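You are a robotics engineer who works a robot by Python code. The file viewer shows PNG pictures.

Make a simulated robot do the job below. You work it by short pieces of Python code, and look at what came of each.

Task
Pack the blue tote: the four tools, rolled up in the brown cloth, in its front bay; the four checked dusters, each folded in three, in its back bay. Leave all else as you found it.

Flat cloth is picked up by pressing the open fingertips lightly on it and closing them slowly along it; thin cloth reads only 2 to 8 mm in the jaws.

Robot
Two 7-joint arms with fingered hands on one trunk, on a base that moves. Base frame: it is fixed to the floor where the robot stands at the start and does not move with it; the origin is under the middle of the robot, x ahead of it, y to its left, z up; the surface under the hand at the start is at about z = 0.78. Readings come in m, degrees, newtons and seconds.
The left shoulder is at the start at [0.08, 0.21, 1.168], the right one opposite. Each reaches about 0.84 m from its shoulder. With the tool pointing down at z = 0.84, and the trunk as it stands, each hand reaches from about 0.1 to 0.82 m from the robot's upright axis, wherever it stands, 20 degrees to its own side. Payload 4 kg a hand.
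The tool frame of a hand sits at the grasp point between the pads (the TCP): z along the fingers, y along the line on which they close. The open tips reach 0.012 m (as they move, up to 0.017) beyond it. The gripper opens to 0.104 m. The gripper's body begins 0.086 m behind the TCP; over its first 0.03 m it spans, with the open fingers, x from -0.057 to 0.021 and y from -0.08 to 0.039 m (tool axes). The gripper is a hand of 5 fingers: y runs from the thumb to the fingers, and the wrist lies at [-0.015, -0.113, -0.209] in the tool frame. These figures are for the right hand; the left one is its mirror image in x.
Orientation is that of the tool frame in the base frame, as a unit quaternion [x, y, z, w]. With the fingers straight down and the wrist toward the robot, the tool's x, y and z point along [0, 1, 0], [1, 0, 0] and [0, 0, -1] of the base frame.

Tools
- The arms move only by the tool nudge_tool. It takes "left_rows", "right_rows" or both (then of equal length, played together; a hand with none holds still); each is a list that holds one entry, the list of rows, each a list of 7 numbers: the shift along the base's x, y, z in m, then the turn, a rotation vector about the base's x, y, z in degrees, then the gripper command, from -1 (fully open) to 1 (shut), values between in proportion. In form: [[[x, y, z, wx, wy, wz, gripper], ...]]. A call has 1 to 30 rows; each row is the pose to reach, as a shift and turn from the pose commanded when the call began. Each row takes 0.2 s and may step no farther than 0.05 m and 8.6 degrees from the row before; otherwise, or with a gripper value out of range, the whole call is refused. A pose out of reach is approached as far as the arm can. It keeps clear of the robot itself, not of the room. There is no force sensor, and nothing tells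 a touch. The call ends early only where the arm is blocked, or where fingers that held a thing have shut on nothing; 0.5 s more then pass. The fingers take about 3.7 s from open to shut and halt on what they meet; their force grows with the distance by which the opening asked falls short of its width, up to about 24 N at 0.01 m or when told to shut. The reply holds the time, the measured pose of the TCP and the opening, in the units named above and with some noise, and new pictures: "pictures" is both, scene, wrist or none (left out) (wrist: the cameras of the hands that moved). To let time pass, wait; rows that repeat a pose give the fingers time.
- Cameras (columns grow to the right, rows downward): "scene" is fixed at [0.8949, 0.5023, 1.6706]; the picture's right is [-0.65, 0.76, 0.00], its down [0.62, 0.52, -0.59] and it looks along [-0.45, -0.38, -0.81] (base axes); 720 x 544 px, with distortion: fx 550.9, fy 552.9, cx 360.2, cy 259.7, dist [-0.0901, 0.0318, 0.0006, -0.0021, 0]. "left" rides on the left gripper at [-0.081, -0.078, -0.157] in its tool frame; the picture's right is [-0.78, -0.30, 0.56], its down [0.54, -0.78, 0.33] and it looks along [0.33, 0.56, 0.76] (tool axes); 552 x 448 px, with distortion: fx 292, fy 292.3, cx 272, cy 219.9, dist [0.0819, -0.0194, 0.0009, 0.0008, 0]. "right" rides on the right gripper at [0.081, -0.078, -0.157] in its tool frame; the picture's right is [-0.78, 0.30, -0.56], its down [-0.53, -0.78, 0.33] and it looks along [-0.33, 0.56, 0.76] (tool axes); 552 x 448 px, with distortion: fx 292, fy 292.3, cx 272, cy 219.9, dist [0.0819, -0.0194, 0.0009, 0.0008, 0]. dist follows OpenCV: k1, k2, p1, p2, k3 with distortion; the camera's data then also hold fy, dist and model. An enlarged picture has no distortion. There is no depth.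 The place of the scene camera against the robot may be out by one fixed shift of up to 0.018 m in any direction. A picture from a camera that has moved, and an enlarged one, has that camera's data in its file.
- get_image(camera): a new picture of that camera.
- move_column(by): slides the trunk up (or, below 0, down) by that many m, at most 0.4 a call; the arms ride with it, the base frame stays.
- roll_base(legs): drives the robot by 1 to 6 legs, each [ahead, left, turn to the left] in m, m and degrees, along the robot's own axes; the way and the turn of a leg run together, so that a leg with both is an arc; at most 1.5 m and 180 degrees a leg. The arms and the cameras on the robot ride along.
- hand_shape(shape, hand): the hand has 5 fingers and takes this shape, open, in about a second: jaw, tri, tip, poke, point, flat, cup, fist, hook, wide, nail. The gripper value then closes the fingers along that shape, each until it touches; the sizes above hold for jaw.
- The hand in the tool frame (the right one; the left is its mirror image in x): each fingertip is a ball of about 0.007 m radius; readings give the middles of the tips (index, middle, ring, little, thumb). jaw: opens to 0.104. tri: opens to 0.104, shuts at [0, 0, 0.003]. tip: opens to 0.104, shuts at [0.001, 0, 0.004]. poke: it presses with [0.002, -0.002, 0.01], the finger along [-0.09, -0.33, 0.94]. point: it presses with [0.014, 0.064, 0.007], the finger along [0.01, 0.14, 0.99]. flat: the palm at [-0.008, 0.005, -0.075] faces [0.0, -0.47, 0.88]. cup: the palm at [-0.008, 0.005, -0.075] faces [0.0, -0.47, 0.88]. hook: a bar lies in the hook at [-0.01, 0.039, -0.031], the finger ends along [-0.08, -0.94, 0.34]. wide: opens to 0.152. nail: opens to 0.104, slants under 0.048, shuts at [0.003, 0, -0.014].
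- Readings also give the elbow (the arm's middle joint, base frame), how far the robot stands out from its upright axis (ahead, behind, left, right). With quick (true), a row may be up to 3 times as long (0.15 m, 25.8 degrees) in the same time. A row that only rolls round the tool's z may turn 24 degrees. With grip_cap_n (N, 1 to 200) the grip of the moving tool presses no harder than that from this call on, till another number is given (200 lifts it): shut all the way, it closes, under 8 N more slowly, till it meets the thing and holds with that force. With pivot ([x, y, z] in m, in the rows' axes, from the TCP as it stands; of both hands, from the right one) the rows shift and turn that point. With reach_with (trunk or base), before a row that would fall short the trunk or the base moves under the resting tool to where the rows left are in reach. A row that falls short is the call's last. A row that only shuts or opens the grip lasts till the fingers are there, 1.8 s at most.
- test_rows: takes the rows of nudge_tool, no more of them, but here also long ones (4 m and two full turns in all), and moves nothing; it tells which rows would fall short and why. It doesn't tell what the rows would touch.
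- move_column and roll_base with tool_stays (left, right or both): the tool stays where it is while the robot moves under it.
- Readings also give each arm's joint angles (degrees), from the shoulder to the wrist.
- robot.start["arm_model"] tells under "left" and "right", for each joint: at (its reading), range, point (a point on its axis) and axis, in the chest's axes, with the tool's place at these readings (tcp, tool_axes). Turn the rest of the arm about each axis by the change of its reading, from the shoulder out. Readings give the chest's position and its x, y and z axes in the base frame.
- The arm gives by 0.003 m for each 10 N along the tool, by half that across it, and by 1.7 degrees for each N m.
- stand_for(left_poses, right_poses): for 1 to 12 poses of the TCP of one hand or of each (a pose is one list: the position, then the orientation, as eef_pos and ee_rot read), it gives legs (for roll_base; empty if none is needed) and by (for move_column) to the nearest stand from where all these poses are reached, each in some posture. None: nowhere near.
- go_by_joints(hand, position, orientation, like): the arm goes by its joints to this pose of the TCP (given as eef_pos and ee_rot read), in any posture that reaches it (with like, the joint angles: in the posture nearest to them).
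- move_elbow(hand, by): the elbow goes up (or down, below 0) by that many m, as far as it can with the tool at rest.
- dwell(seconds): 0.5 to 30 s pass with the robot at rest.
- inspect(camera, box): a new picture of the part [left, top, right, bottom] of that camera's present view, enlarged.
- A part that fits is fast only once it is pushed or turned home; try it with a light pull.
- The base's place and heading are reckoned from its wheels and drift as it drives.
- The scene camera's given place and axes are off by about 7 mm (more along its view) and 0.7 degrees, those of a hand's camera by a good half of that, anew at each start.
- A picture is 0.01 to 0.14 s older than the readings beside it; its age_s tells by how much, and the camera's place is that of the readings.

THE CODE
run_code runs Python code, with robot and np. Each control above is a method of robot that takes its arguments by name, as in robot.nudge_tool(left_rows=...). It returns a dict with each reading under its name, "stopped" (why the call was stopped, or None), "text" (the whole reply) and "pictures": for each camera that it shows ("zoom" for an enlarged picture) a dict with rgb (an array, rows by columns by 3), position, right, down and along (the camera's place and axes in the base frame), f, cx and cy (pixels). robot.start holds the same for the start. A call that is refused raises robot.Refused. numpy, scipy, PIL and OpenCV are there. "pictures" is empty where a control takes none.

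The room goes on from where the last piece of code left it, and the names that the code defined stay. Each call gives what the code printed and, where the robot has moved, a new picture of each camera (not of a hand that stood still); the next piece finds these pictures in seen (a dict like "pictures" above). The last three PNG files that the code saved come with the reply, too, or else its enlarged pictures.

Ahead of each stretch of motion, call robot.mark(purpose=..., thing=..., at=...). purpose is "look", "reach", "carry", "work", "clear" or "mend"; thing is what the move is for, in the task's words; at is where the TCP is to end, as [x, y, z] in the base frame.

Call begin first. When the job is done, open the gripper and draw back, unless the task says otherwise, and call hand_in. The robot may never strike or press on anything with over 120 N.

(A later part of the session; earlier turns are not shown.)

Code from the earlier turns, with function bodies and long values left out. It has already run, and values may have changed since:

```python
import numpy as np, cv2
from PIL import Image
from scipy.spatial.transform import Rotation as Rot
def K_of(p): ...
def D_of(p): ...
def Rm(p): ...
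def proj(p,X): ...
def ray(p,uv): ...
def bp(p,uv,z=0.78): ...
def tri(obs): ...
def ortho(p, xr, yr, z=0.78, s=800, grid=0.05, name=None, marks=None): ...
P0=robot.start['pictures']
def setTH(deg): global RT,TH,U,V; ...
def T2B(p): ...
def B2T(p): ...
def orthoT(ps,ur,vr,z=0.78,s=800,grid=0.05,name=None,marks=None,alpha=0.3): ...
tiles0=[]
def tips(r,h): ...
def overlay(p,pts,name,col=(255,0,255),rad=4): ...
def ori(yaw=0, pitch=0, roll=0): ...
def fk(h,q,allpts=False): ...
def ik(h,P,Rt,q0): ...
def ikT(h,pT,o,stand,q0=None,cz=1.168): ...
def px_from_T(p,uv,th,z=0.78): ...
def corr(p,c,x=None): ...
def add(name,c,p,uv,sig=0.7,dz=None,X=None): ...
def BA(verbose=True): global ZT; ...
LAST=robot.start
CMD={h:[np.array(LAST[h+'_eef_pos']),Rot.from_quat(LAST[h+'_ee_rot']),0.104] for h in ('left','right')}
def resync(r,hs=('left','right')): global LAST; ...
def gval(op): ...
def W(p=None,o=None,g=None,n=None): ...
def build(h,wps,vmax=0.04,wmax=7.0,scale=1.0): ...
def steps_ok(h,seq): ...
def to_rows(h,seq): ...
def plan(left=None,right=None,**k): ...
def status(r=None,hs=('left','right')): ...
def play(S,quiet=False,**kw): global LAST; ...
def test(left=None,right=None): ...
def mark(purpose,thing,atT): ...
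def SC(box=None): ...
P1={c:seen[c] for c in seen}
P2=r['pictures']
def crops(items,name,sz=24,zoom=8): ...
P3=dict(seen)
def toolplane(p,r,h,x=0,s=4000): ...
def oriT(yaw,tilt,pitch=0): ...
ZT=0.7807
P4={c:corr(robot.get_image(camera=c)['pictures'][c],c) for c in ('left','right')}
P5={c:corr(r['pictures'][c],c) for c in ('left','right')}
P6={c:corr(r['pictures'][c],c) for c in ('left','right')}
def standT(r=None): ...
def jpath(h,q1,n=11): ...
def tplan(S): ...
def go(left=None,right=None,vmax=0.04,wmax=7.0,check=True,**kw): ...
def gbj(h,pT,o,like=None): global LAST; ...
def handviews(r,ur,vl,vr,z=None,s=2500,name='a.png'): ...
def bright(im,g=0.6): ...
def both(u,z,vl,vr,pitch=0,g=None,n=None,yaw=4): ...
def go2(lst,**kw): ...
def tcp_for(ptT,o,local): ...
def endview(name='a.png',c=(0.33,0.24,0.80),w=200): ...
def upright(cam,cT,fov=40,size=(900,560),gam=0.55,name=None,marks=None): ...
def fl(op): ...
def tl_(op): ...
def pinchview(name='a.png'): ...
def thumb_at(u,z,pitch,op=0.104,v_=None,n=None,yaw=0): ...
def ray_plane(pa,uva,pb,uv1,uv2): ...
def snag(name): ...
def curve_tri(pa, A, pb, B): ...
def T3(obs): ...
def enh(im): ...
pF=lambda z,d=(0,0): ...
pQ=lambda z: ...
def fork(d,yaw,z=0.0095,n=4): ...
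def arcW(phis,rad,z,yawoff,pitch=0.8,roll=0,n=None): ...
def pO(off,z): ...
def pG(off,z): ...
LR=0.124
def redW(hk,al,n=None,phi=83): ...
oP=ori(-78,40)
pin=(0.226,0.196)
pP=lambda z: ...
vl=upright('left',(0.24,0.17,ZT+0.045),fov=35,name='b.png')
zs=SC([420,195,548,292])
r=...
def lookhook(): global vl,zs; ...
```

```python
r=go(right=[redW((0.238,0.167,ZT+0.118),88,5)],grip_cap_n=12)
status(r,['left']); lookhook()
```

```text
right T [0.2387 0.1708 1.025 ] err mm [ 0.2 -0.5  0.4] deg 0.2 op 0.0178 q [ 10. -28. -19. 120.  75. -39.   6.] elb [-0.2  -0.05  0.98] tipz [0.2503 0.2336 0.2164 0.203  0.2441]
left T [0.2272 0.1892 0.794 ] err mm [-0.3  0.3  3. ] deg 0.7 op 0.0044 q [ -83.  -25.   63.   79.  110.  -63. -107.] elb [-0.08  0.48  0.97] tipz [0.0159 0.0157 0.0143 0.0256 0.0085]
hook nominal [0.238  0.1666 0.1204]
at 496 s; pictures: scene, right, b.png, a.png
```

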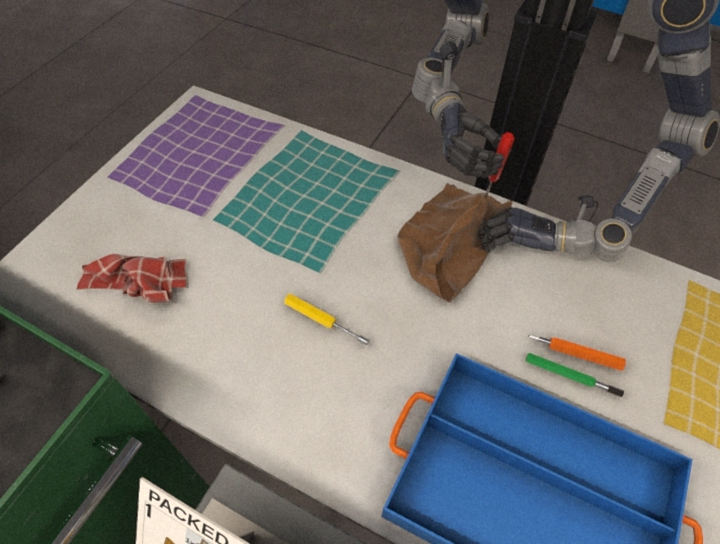

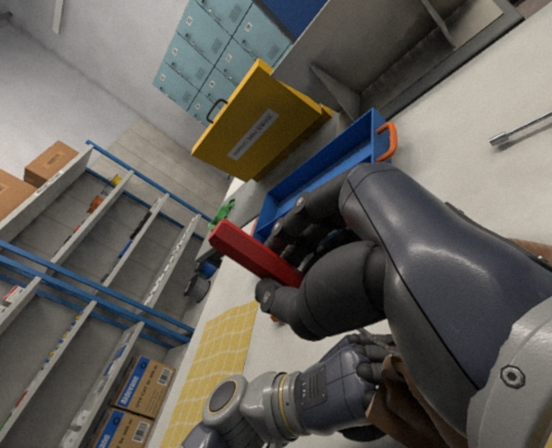

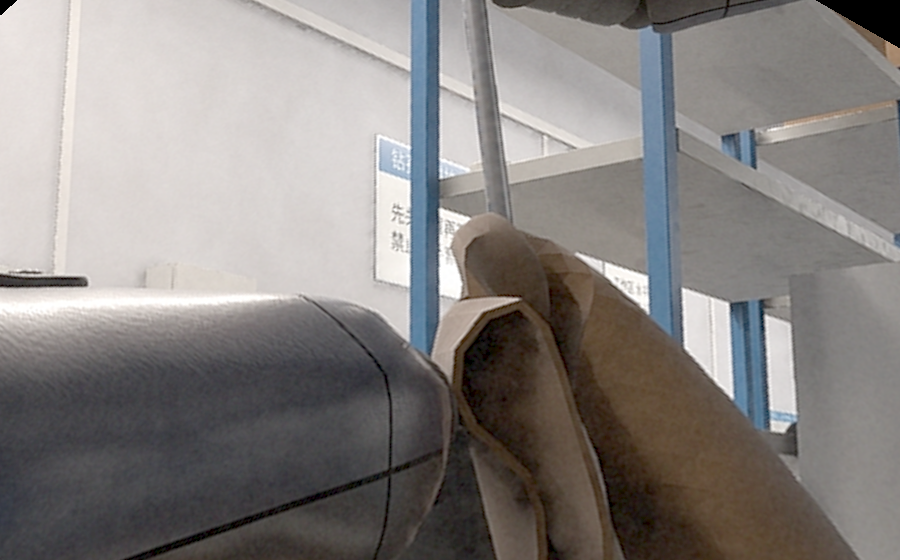

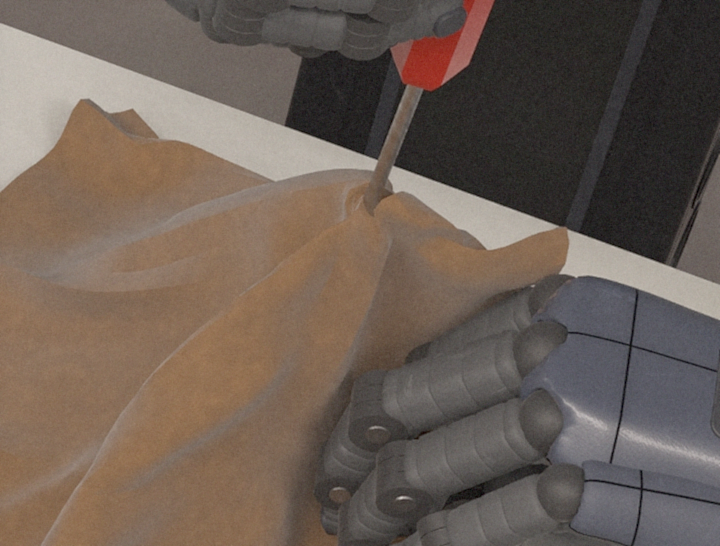

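```python
r=go(right=[redW((0.238,0.167,ZT+0.140),88,6)],grip_cap_n=12)
status(r,['left']); lookhook()
```

```text
right T [0.2391 0.1707 1.0461] err mm [ 0.6 -0.6 -0.5] deg 0.3 op 0.0178 q [ 11. -27. -20. 123.  69. -40.  13.] elb [-0.2  -0.05  0.98] tipz [0.2713 0.2547 0.2374 0.2248 0.2664]
left T [0.2273 0.1889 0.7934] err mm [-0.2 -0.   2.4] deg 0.4 op 0.0044 q [ -83.  -25.   63.   79.  110.  -63. -107.] elb [-0.08  0.48  0.97] tipz [0.0148 0.0151 0.0138 0.0251 0.0092]
hook nominal [0.2383 0.1661 0.1415]
at 499 s; pictures: scene, right, b.png, a.png
```

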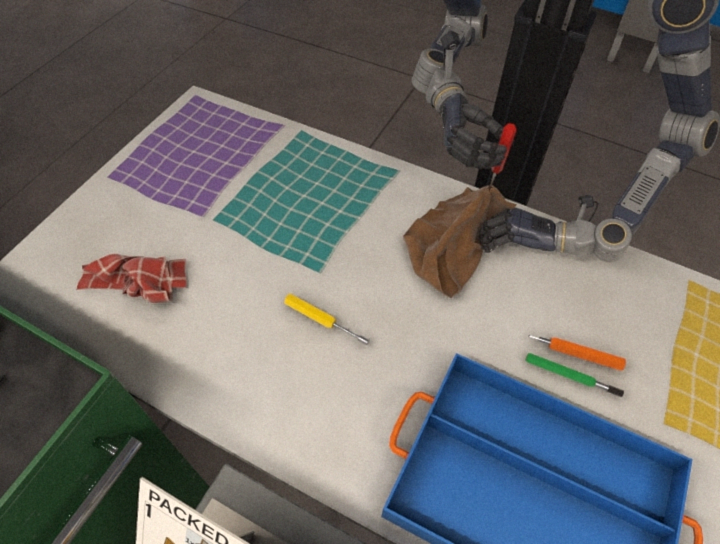

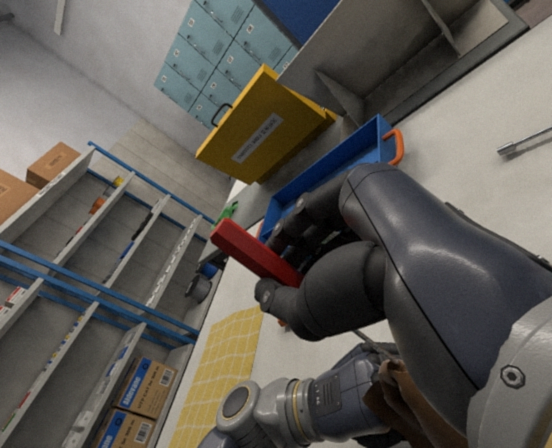

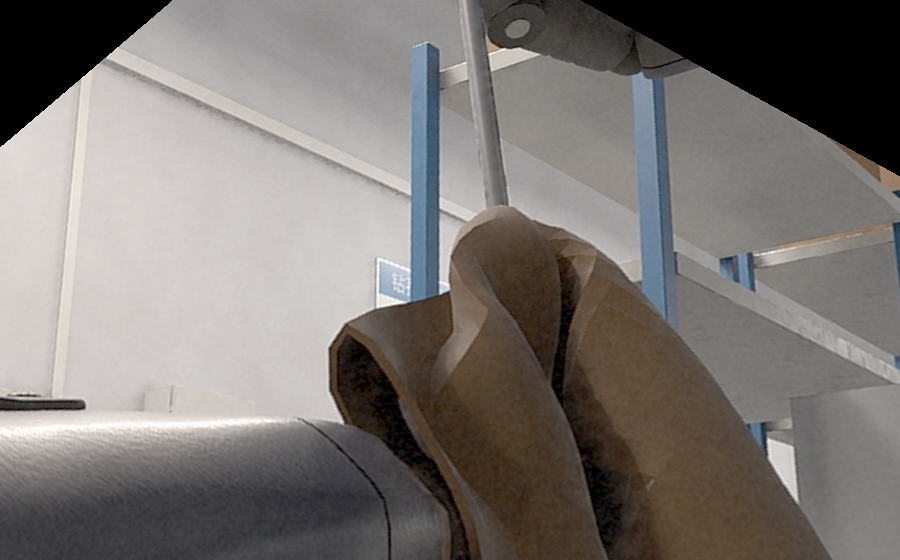

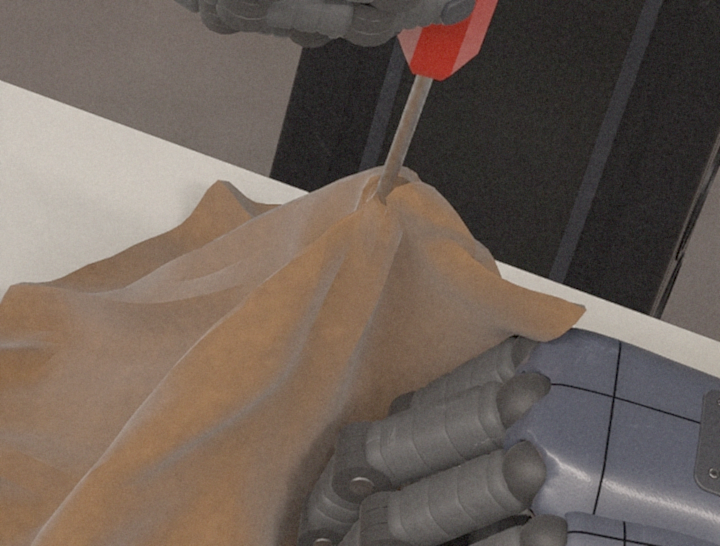

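```python
r=go(right=[redW((0.238,0.167,ZT+0.151),88,4)],grip_cap_n=12)
status(r,['left']); lookhook()
vr=upright('right',(0.238,0.18,ZT+0.13),fov=30,name='c.png')
```

```text
right T [0.2389 0.1708 1.0574] err mm [ 0.3 -0.4 -0.2] deg 0.3 op 0.0155 q [ 11. -26. -21. 125.  66. -40.  17.] elb [-0.19 -0.05  0.98] tipz [0.2818 0.2647 0.2485 0.2361 0.2766]
left T [0.2273 0.1889 0.7933] err mm [-0.2 -0.   2.3] deg 0.4 op 0.0044 q [ -83.  -25.   63.   79.  110.  -63. -107.] elb [-0.08  0.48  0.97] tipz [0.0147 0.015  0.0137 0.025  0.0087]
hook nominal [0.2379 0.1664 0.1528]
at 503 s; pictures: scene, right, b.png, a.png, c.png
```

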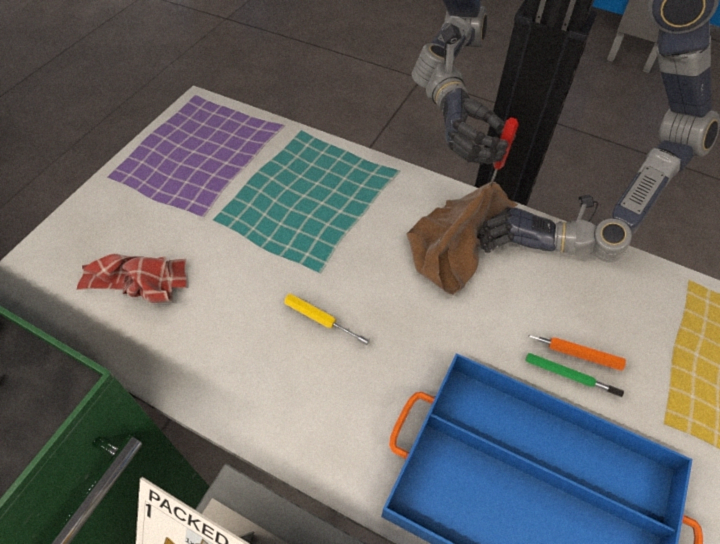

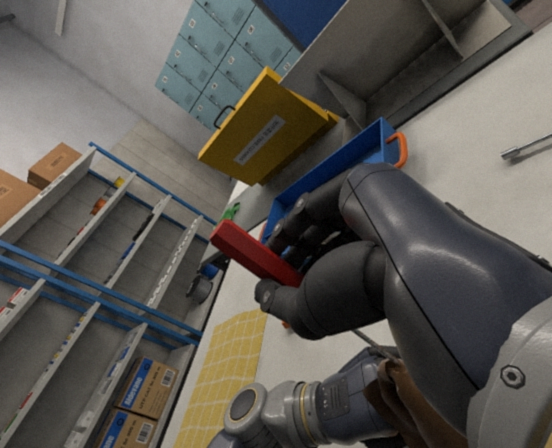

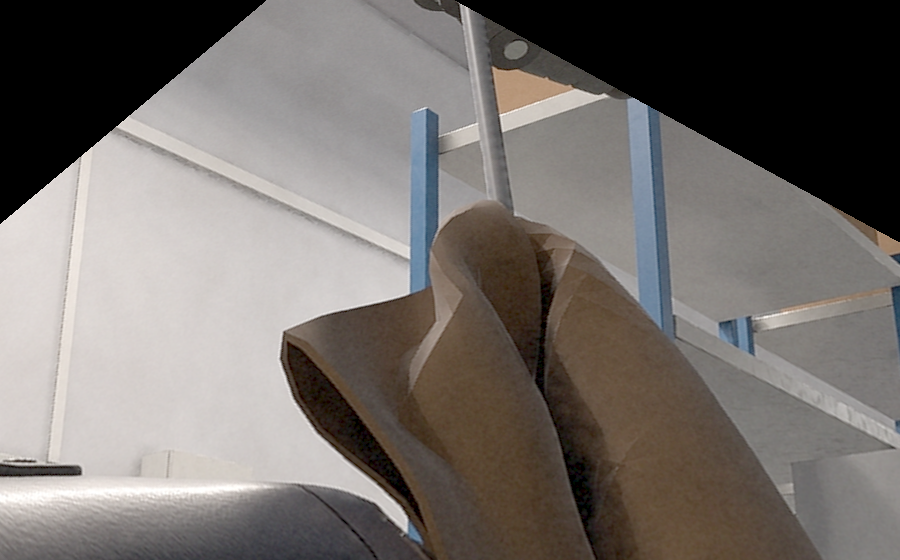

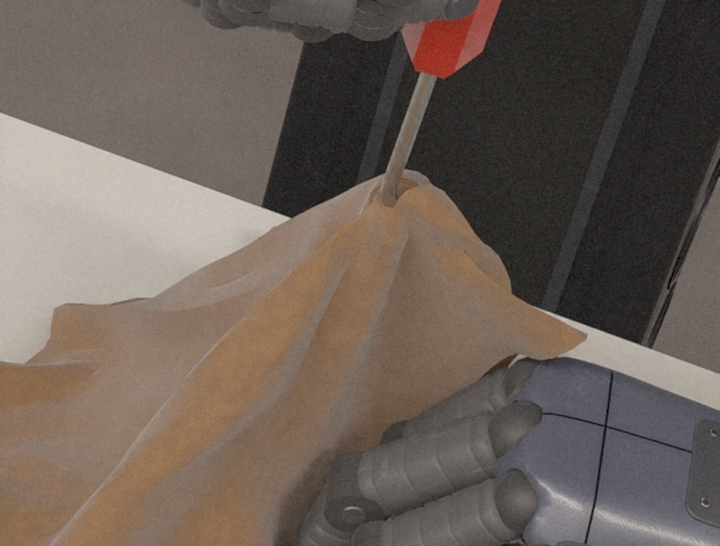

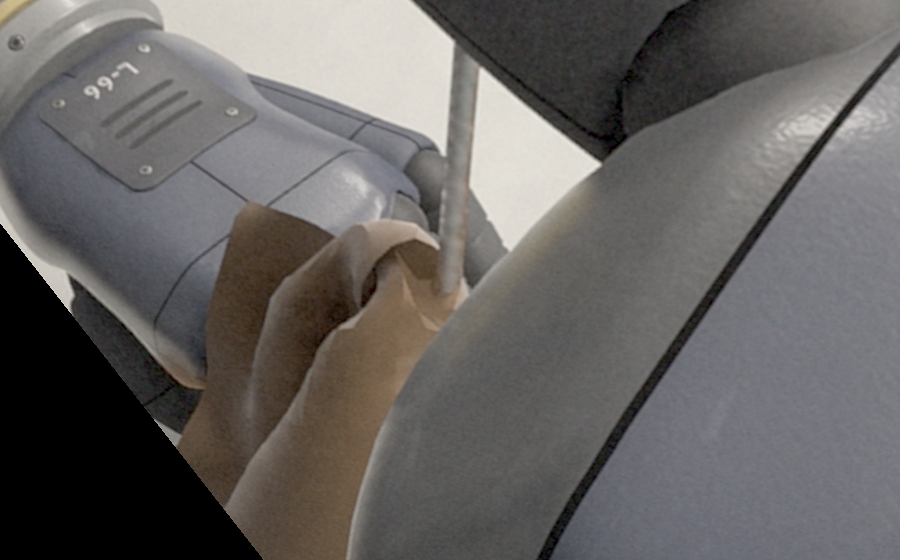

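```python
import inspect
print(CMD)
r=robot.get_image(camera='scene')
from PIL import Image
Image.fromarray(r['pictures']['scene']['rgb']).save('s.png')
r=robot.get_image(camera='left'); Image.fromarray(r['pictures']['left']['rgb']).save('l.png')
r=robot.get_image(camera='right'); Image.fromarray(r['pictures']['right']['rgb']).save('r.png')
```

```text
{'left': [array([0.1792, 0.2353, 0.791 ]), Rotation.from_matrix(array([[ 0.9063,  0.3237,  0.2717],
                            [ 0.4226, -0.6943, -0.5826],
                            [ 0.    ,  0.6428, -0.766 ]])), np.float64(0.008)], 'right': [array([0.1939, 0.2206, 1.0576]), Rotation.from_matrix(array([[-0.0036,  0.9959, -0.0906],
                            [ 0.0347,  0.0906,  0.9953],
                            [ 0.9994,  0.0005, -0.0349]])), np.float64(0.0)]}
at 503 s; pictures: s.png, l.png, r.png
```

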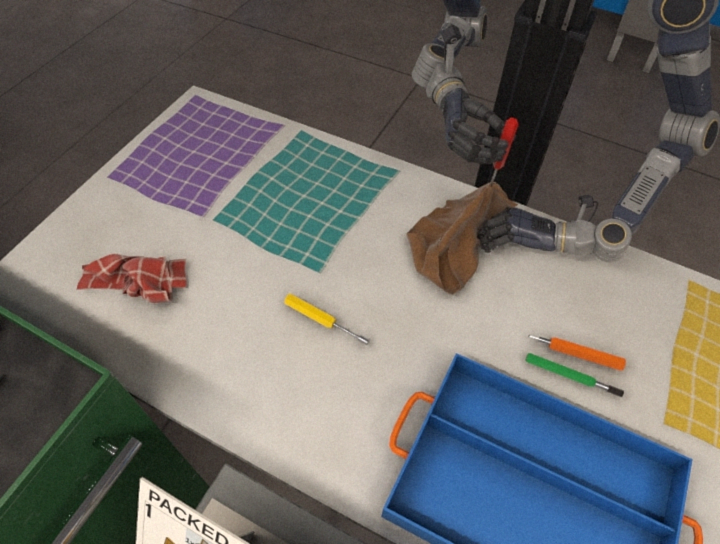

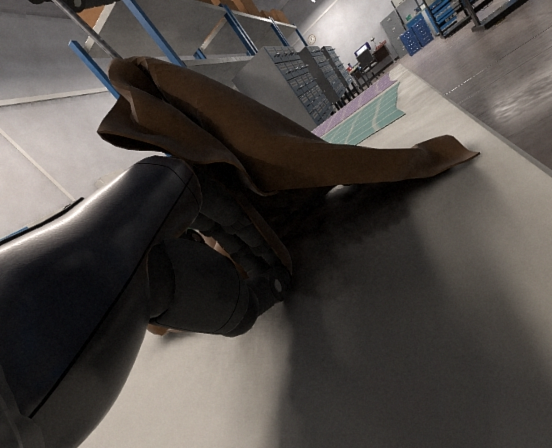

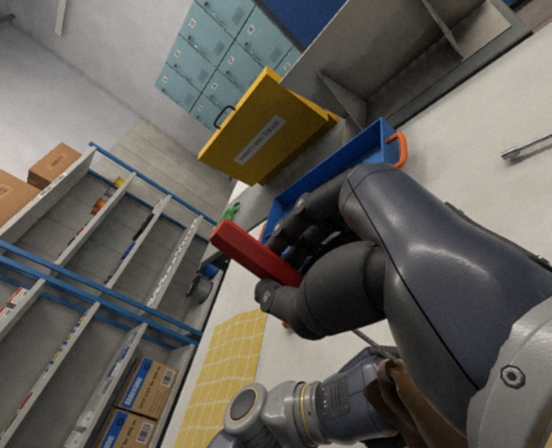

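```python
status()
lookhook()
hk=B2T(np.array(LAST['right_eef_pos'])+Rot.from_quat(LAST['right_ee_rot']).apply([-LR,0,0]))
vr=upright('right',hk,fov=40,name='c.png')
```

```text
left T [0.2273 0.1889 0.7933] err mm [-0.2 -0.   2.3] deg 0.4 op 0.0044 q [ -83.  -25.   63.   79.  110.  -63. -107.] elb [-0.08  0.48  0.97] tipz [0.0147 0.015  0.0137 0.025  0.0087]
right T [0.2389 0.1708 1.0574] err mm [ 0.3 -0.4 -0.2] deg 0.3 op 0.0155 q [ 11. -26. -21. 125.  66. -40.  17.] elb [-0.19 -0.05  0.98] tipz [0.2818 0.2647 0.2485 0.2361 0.2766]
hook nominal [0.2379 0.1664 0.1528]
at 503 s; pictures: b.png, a.png, c.png
```

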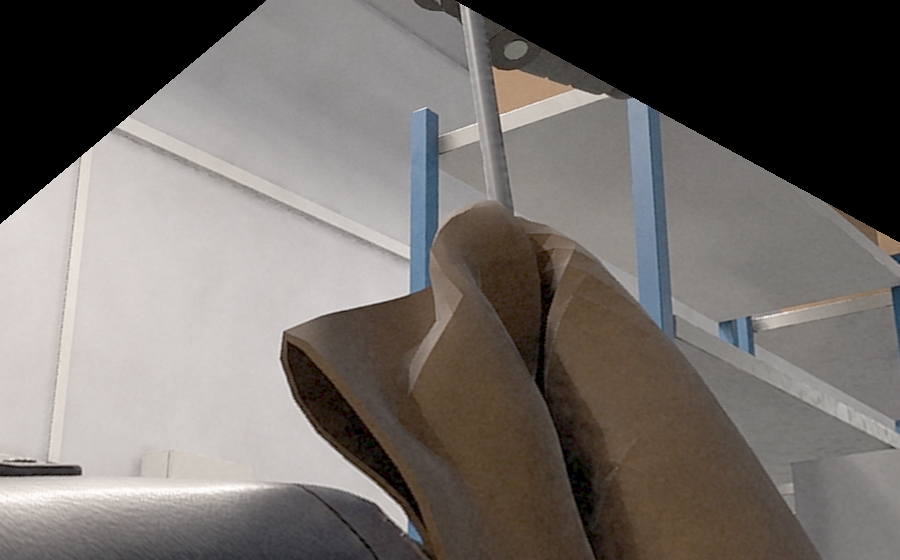

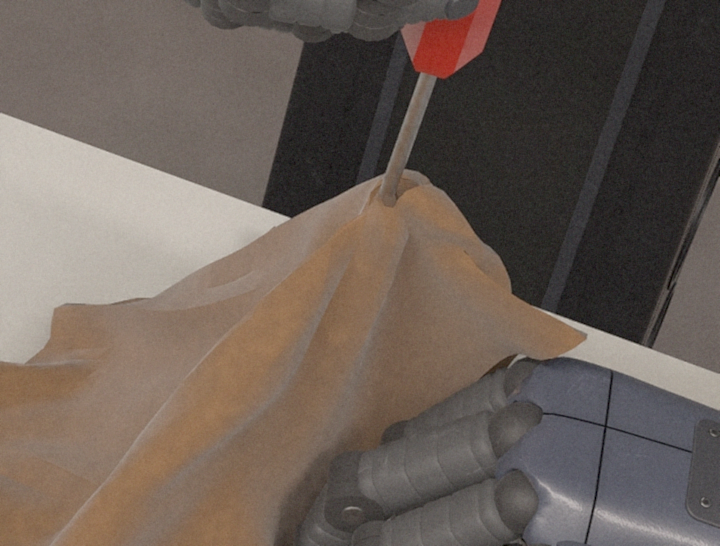

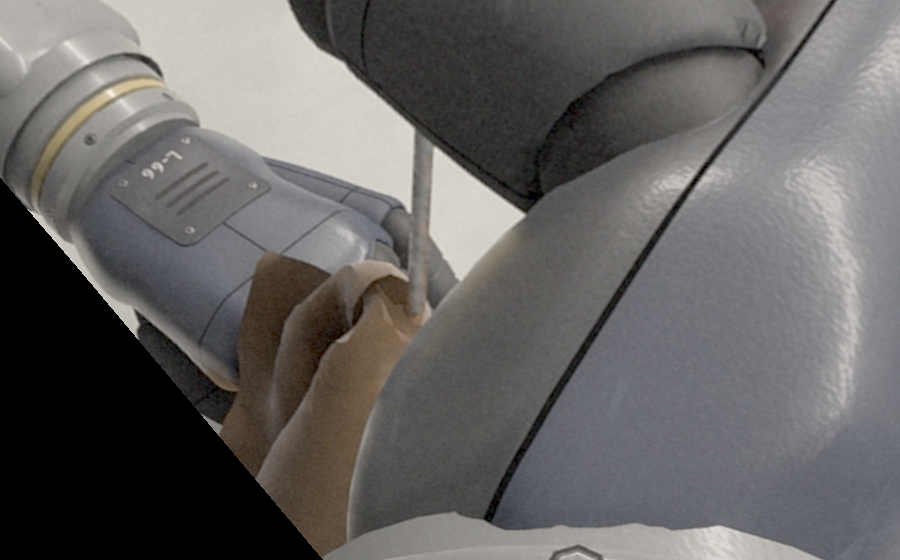

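```python
ps=SC(); c=proj(ps,T2B(np.array([hk+[0,0,0.03]])))[0]
zs2=SC([int(c[0]-60),int(c[1]-70),int(c[0]+60),int(c[1]+40)]); Image.fromarray(bright(zs2['rgb'],0.7)).save('a.png')
pr=corr(robot.get_image(camera='right')['pictures']['right'],'right')
print(T3([(zs,(390,203)),(vr,(417,312))]))
print(T3([(zs,(426,78)),(vl,(470,0))]))
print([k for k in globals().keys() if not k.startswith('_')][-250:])
import glob; print(glob.glob('*.png'))
```

```text
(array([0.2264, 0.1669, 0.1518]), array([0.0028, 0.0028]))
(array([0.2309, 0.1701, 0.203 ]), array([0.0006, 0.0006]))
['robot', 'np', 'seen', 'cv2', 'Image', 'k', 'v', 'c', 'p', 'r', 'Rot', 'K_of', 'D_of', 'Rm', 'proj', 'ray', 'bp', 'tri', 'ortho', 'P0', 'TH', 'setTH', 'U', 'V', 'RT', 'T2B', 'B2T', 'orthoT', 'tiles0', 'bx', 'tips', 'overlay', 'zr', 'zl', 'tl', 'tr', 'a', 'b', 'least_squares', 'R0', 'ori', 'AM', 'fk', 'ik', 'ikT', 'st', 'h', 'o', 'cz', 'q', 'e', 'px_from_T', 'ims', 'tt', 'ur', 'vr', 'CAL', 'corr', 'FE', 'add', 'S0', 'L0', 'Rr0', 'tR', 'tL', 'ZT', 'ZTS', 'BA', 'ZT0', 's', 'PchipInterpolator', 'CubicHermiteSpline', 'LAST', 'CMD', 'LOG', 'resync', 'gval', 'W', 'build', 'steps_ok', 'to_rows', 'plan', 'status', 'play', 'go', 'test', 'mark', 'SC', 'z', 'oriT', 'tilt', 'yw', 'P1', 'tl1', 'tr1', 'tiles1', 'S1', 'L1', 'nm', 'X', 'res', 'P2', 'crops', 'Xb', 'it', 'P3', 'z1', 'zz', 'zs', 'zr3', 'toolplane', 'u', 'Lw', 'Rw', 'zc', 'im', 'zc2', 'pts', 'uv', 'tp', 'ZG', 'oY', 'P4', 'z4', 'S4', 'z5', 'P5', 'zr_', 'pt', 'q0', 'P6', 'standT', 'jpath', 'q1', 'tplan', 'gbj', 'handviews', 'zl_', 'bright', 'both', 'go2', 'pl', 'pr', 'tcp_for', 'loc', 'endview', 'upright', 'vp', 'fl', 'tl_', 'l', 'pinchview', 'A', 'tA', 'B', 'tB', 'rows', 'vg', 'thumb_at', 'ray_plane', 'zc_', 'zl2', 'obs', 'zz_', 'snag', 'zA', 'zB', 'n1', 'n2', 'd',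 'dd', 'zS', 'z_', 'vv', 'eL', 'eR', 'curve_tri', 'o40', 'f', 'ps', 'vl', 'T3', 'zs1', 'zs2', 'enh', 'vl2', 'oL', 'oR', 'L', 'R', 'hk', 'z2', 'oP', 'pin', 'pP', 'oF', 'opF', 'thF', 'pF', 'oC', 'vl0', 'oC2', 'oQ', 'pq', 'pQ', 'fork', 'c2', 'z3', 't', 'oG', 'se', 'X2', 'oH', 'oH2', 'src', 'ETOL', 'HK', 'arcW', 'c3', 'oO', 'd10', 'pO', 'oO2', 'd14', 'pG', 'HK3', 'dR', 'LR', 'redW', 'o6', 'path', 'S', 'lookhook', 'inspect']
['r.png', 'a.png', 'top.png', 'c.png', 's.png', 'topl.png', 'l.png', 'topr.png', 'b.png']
at 503 s; pictures: a.png
```

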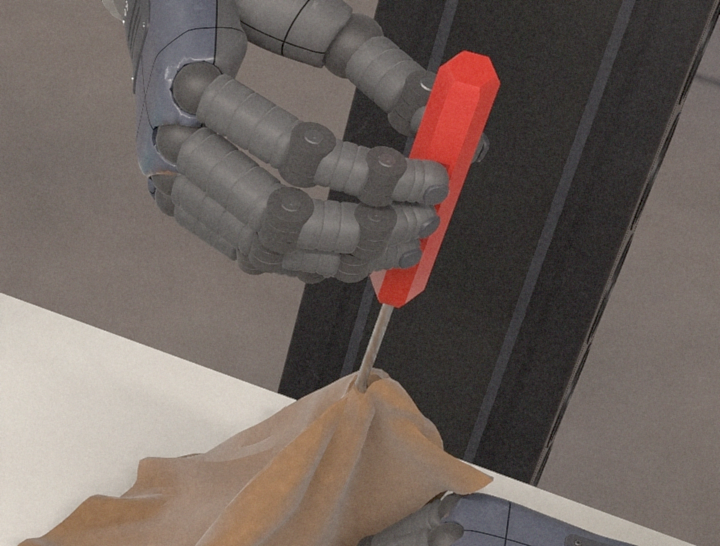

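```python
print(type(tiles0),len(tiles0), type(P0), P0.keys() if isinstance(P0,dict) else None)
def redmask(im):
    im=im.astype(int); return (im[...,0]>150)&(im[...,1]<80)&(im[...,2]<70)
for nm,P in (('P0',P0),('P1',P1),('P2',P2),('P3',P3),('P4',P4),('P5',P5),('P6',P6)):
    print(nm,type(P), list(P.keys())[:6] if isinstance(P,dict) else len(P))
im=orthoT(tiles0,(0.1,0.85),(-0.3,0.7),z=ZT+0.008,s=1000,name='a.png')
```

```text
<class 'list'> 7 <class 'dict'> dict_keys(['scene', 'right', 'left'])
P0 <class 'dict'> ['scene', 'right', 'left']
P1 <class 'dict'> ['scene', 'right', 'left']
P2 <class 'dict'> ['scene', 'right', 'left']
P3 <class 'dict'> ['scene', 'right', 'left']
P4 <class 'dict'> ['left', 'right']
P5 <class 'dict'> ['left', 'right']
P6 <class 'dict'> ['left', 'right']
at 503 s; pictures: a.png
```

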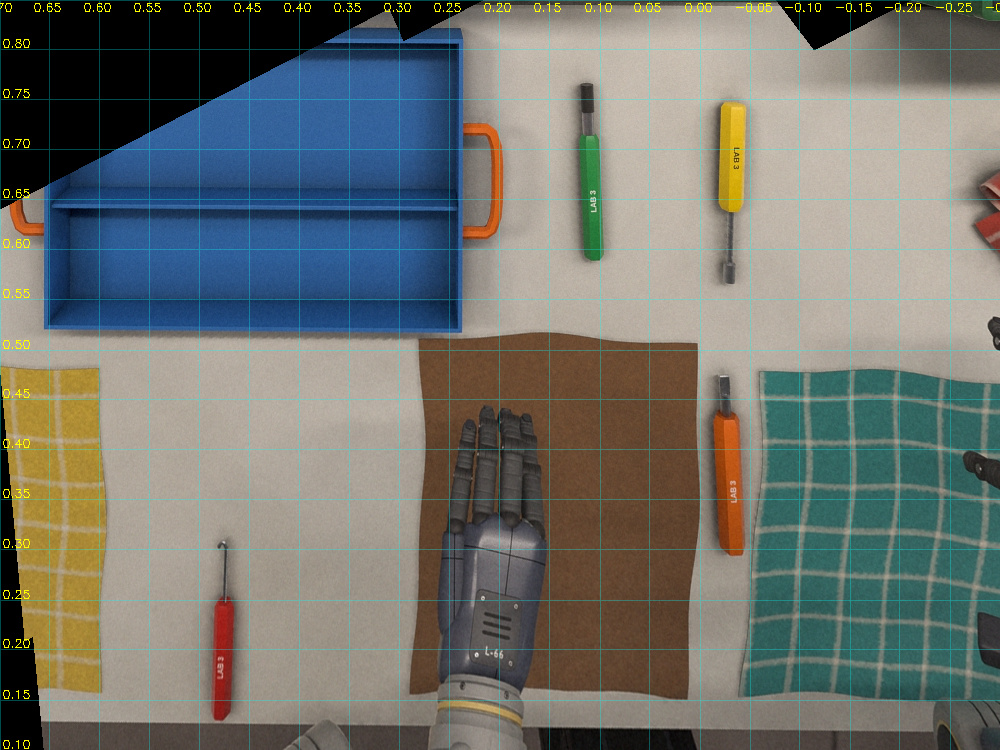

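```python
ims=[]
for t in tiles0:
    uv=proj(t,T2B(np.array([[0.29,0.476,ZT+0.008]])))[0]; h,w=t['rgb'].shape[:2]
    if 0<uv[0]<w and 0<uv[1]<h:
        print(t['f'],uv); ims.append(orthoT([t],(0.23,0.32),(0.45,0.50),z=ZT+0.008,s=6000,grid=0.01))
for P in (P0,P1,P2,P3,P4,P5,P6):
  for k,t in P.items():
    t=corr(t,k)
    uv=proj(t,T2B(np.array([[0.29,0.476,ZT+0.008]])))[0]; h,w=t['rgb'].shape[:2]
    if 0<uv[0]<w and 0<uv[1]<h: print(k,t['f'],uv,np.linalg.norm(B2T(np.array(t['position']))-[0.29,0.476,ZT]))
Image.fromarray(np.hstack(ims)).save('a.png')
```

```text
1255.7 [457.568  349.9354]
scene 550.9 [615.3717 318.1766] 1.1480482646675363
scene 550.9 [615.3717 318.1766] 1.1480482646675363
scene 550.9 [615.3717 318.1766] 1.1480482646675363
scene 550.9 [615.3717 318.1766] 1.1480482646675363
left 292.0 [256.3794 357.3511] 0.298641203677475
right 292.0 [340.4667   0.189 ] 0.6470068255156038
left 292.0 [451.1478 179.8385] 0.21646746100190586
at 503 s; pictures: a.png
```

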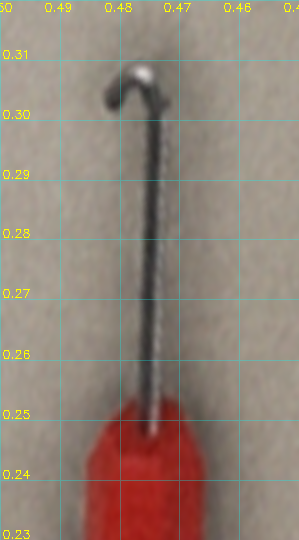

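```python
oS=ori(0,0,-75)
print(np.degrees((oS*CMD['left'][1].inv()).magnitude()))
L=[W((0.227,0.195,0.803),ori(-78,40),0.012,2),W((0.227,0.27,0.835),ori(-62,36,-12),0.03,4),W((0.227,0.30,0.885),oS,0.05,9)]
S=plan(L,None); print(tplan(S))
```

```text
89.46527035907023
True
at 503 s; pictures: scene
```

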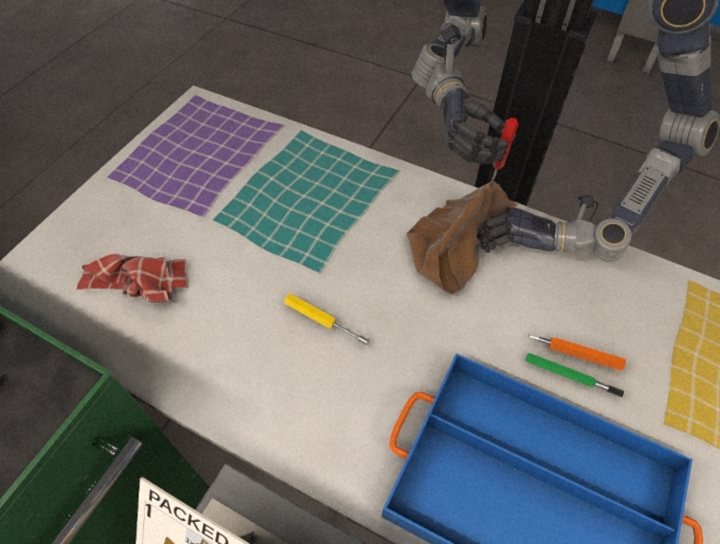

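```python
mark('mend','brown cloth caught on the red tool',(0.227,0.30,0.885))
r=go(left=L); status(r)
lookhook()
vr=upright('right',hk-[0,-0.02,0.03],fov=50,name='c.png')
```

```text
left T [0.2265 0.3005 0.8852] err mm [-0.5  0.5  0.2] deg 0.2 op 0.0488 q [-62. -45.  50.  93. 134. -47. -32.] elb [-0.17  0.54  1.03] tipz [0.1093 0.0924 0.0775 0.0658 0.1037]
left T [0.2265 0.3005 0.8852] err mm [-0.5  0.5  0.2] deg 0.2 op 0.0488 q [-62. -45.  50.  93. 134. -47. -32.] elb [-0.17  0.54  1.03] tipz [0.1093 0.0924 0.0775 0.0658 0.1037]
right T [0.2388 0.171  1.0579] err mm [ 0.3 -0.3  0.3] deg 0.2 op 0.0159 q [ 11. -26. -21. 125.  66. -40.  17.] elb [-0.19 -0.05  0.98] tipz [0.2831 0.2653 0.249  0.2366 0.2783]
hook nominal [0.2382 0.1665 0.1533]
at 507 s; pictures: scene, left, b.png, a.png, c.png
```

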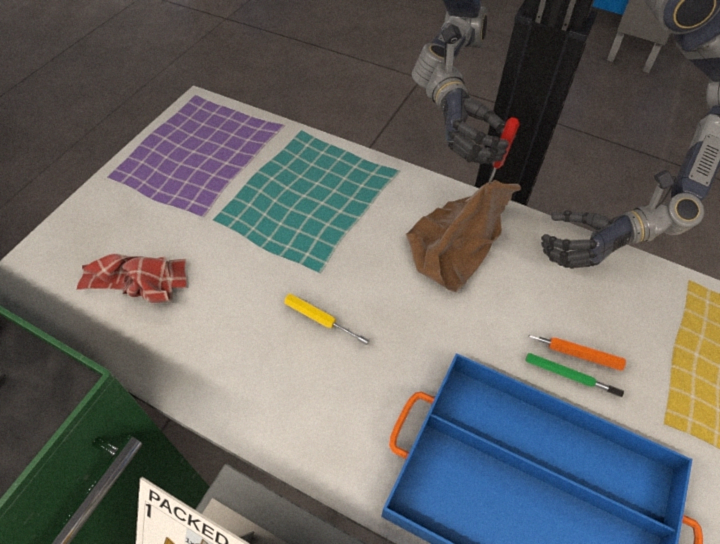

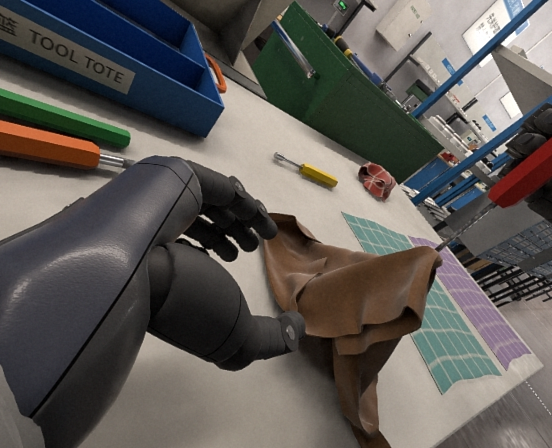

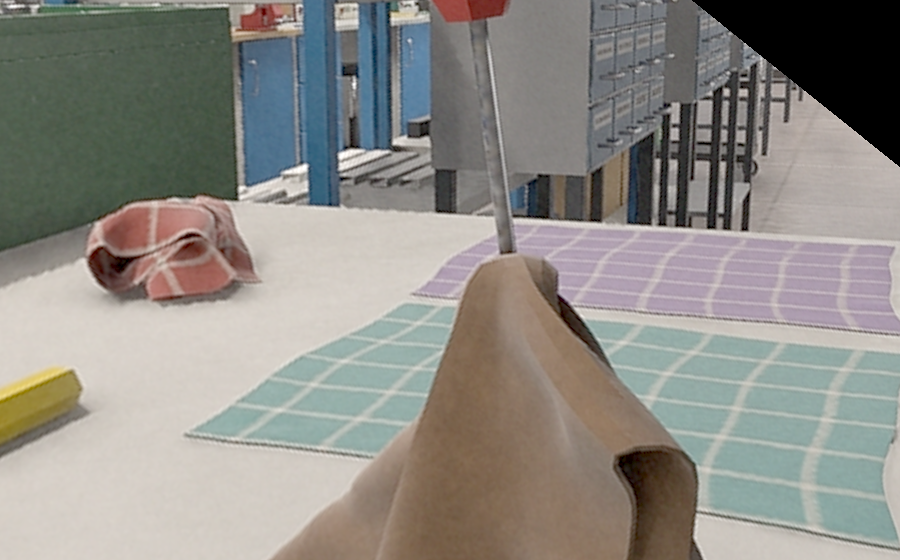

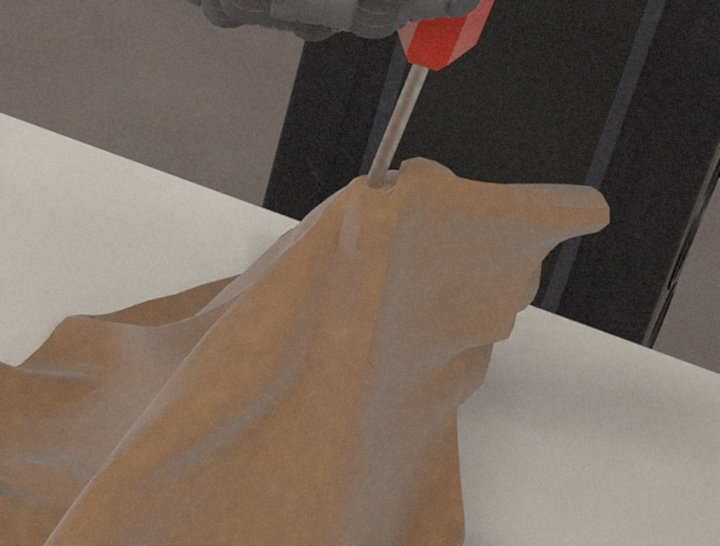

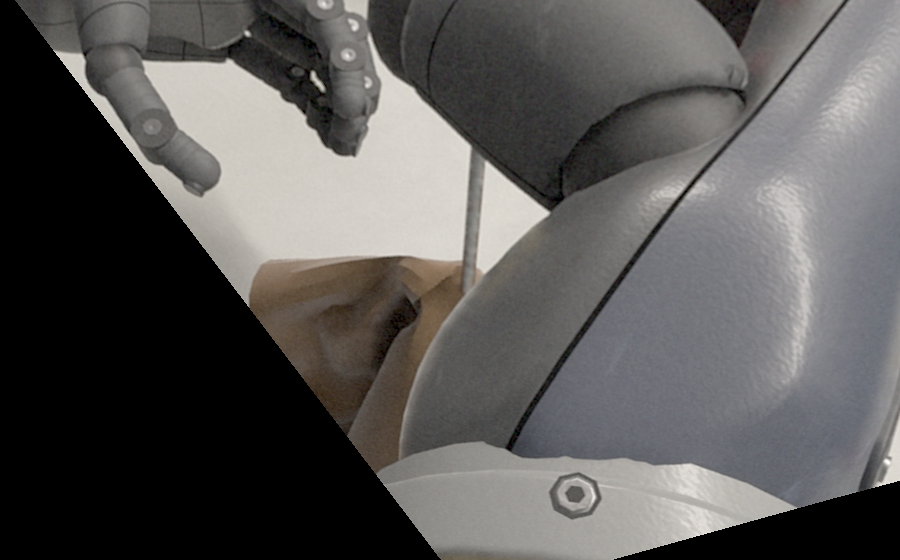

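```python
print('tip',T3([(zs,(600,190)),(vl,(665,447))]))
print('tip far',T3([(zs,(608,222)),(vl,(616,456))]))
print('ridge',T3([(zs,(410,160)),(vl,(520,256))]))
print('entry',T3([(zs,(376,186)),(vl,(510,272))]))
print('handle bottom',T3([(zs,(421,68)),(vl,(478,20))]))
vl3=upright('left',np.array([0.22,0.2,ZT+0.09]),fov=60,name='b.png',size=(800,700))
```

```text
tip (array([0.1805, 0.2139, 0.1379]), array([0.0003, 0.0003]))
tip far (array([0.1887, 0.219 , 0.1368]), array([0.0001, 0.0001]))
ridge (array([0.2196, 0.1706, 0.162 ]), array([0.0013, 0.0013]))
entry (array([0.2245, 0.1646, 0.1559]), array([0.0001, 0.0001]))
handle bottom (array([0.233 , 0.1682, 0.2097]), array([0.0023, 0.0023]))
at 507 s; pictures: b.png
```

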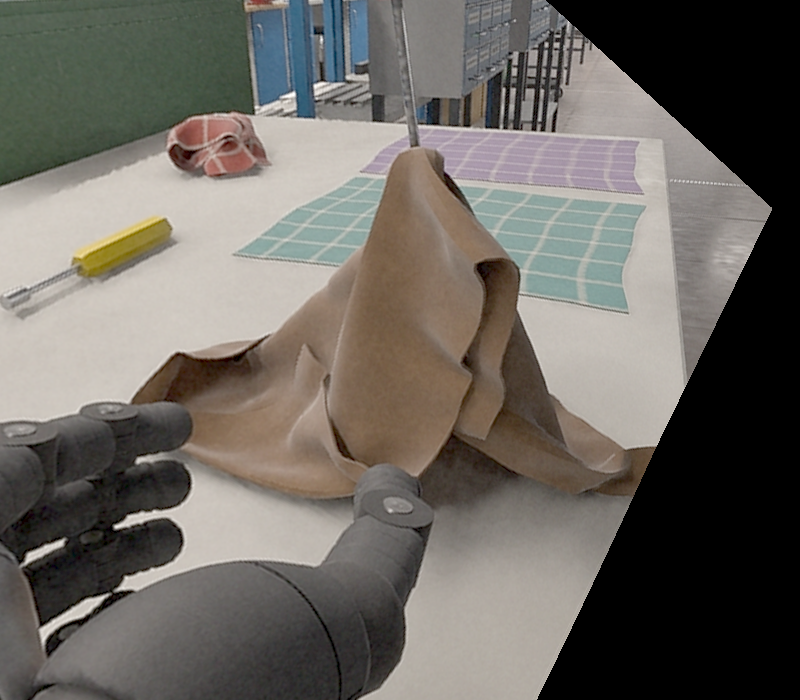

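```python
oS2=ori(20,0,-75)
pF=np.array([0.199,0.197,ZT+0.131])
L=[W((0.192,0.25,ZT+0.128),ori(15,0,-75),0.05,3),W(pF,oS2,0.045,3),W(pF,oS2,0.0,7)]
mark('mend','brown cloth caught on the red tool',pF)
r=go(left=L,grip_cap_n=24); status(r,['left'])
lookhook()
```

```text
left T [0.1989 0.1973 0.9125] err mm [-0.1  0.3  0.8] deg 0.2 op 0.0092 q [-27. -45.   8. 114. 129. -15. -46.] elb [-0.25  0.45  1.04] tipz [0.1378 0.1219 0.1055 0.0937 0.1342]
left T [0.1989 0.1973 0.9125] err mm [-0.1  0.3  0.8] deg 0.2 op 0.0092 q [-27. -45.   8. 114. 129. -15. -46.] elb [-0.25  0.45  1.04] tipz [0.1378 0.1219 0.1055 0.0937 0.1342]
hook nominal [0.2379 0.1661 0.1533]
at 513 s; pictures: scene, left, b.png, a.png
```

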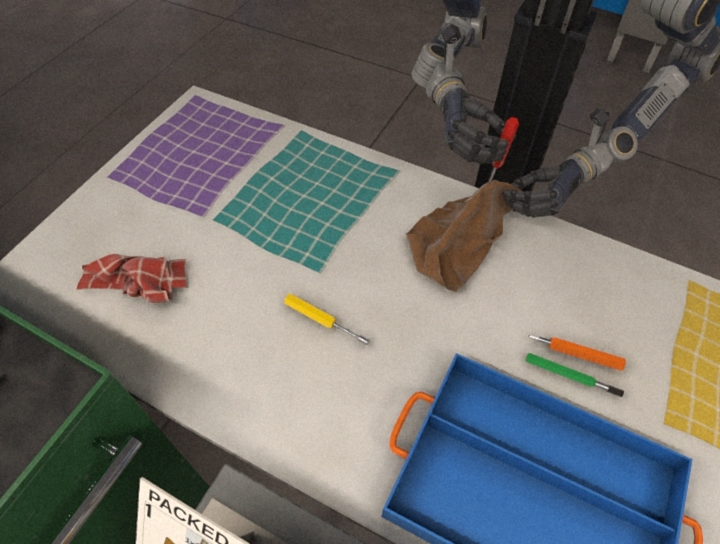

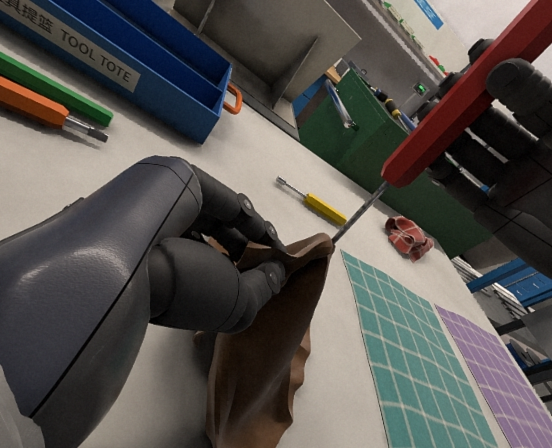

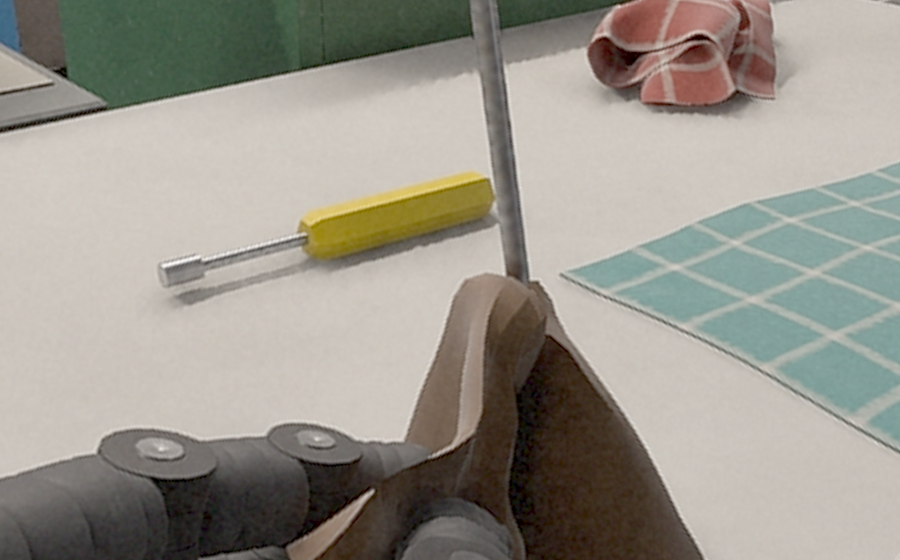

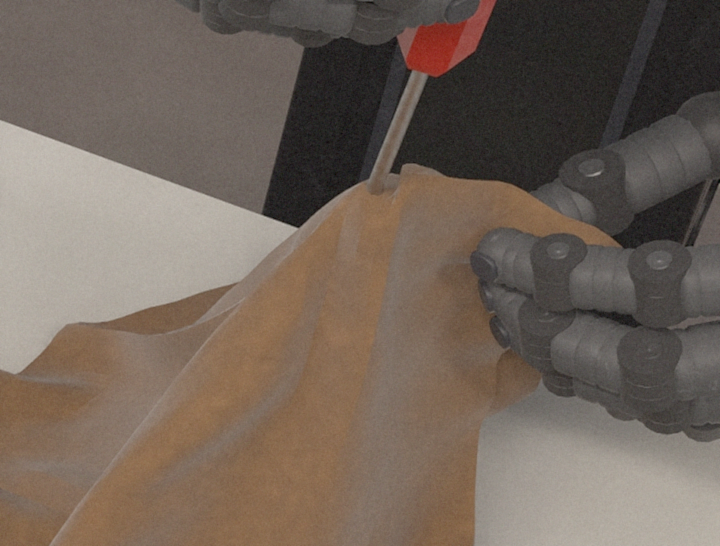

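```python
mark('mend','brown cloth caught on the red tool',(0.214,0.176,ZT+0.09))
r=go(left=[W((0.207,0.186,ZT+0.108),oS2,0.0,2),W((0.214,0.176,ZT+0.09),oS2,0.0,3)]); status(r)
lookhook()
```

```text
left T [0.2149 0.1752 0.8748] err mm [ 0.9 -0.8  4.1] deg 0.6 op 0.0041 q [-21. -37.   3. 104. 130. -18. -52.] elb [-0.23  0.42  1.01] tipz [0.0988 0.0831 0.0686 0.0558 0.0956]
left T [0.2149 0.1752 0.8748] err mm [ 0.9 -0.8  4.1] deg 0.6 op 0.0041 q [-21. -37.   3. 104. 130. -18. -52.] elb [-0.23  0.42  1.01] tipz [0.0988 0.0831 0.0686 0.0558 0.0956]
right T [0.2386 0.1705 1.0566] err mm [ 0.  -0.8 -1. ] deg 0.3 op 0.0155 q [ 11. -26. -21. 125.  66. -40.  17.] elb [-0.19 -0.05  0.98] tipz [0.282  0.2654 0.2475 0.2353 0.2726]
hook nominal [0.2378 0.1661 0.152 ]
at 516 s; pictures: scene, left, b.png, a.png
```

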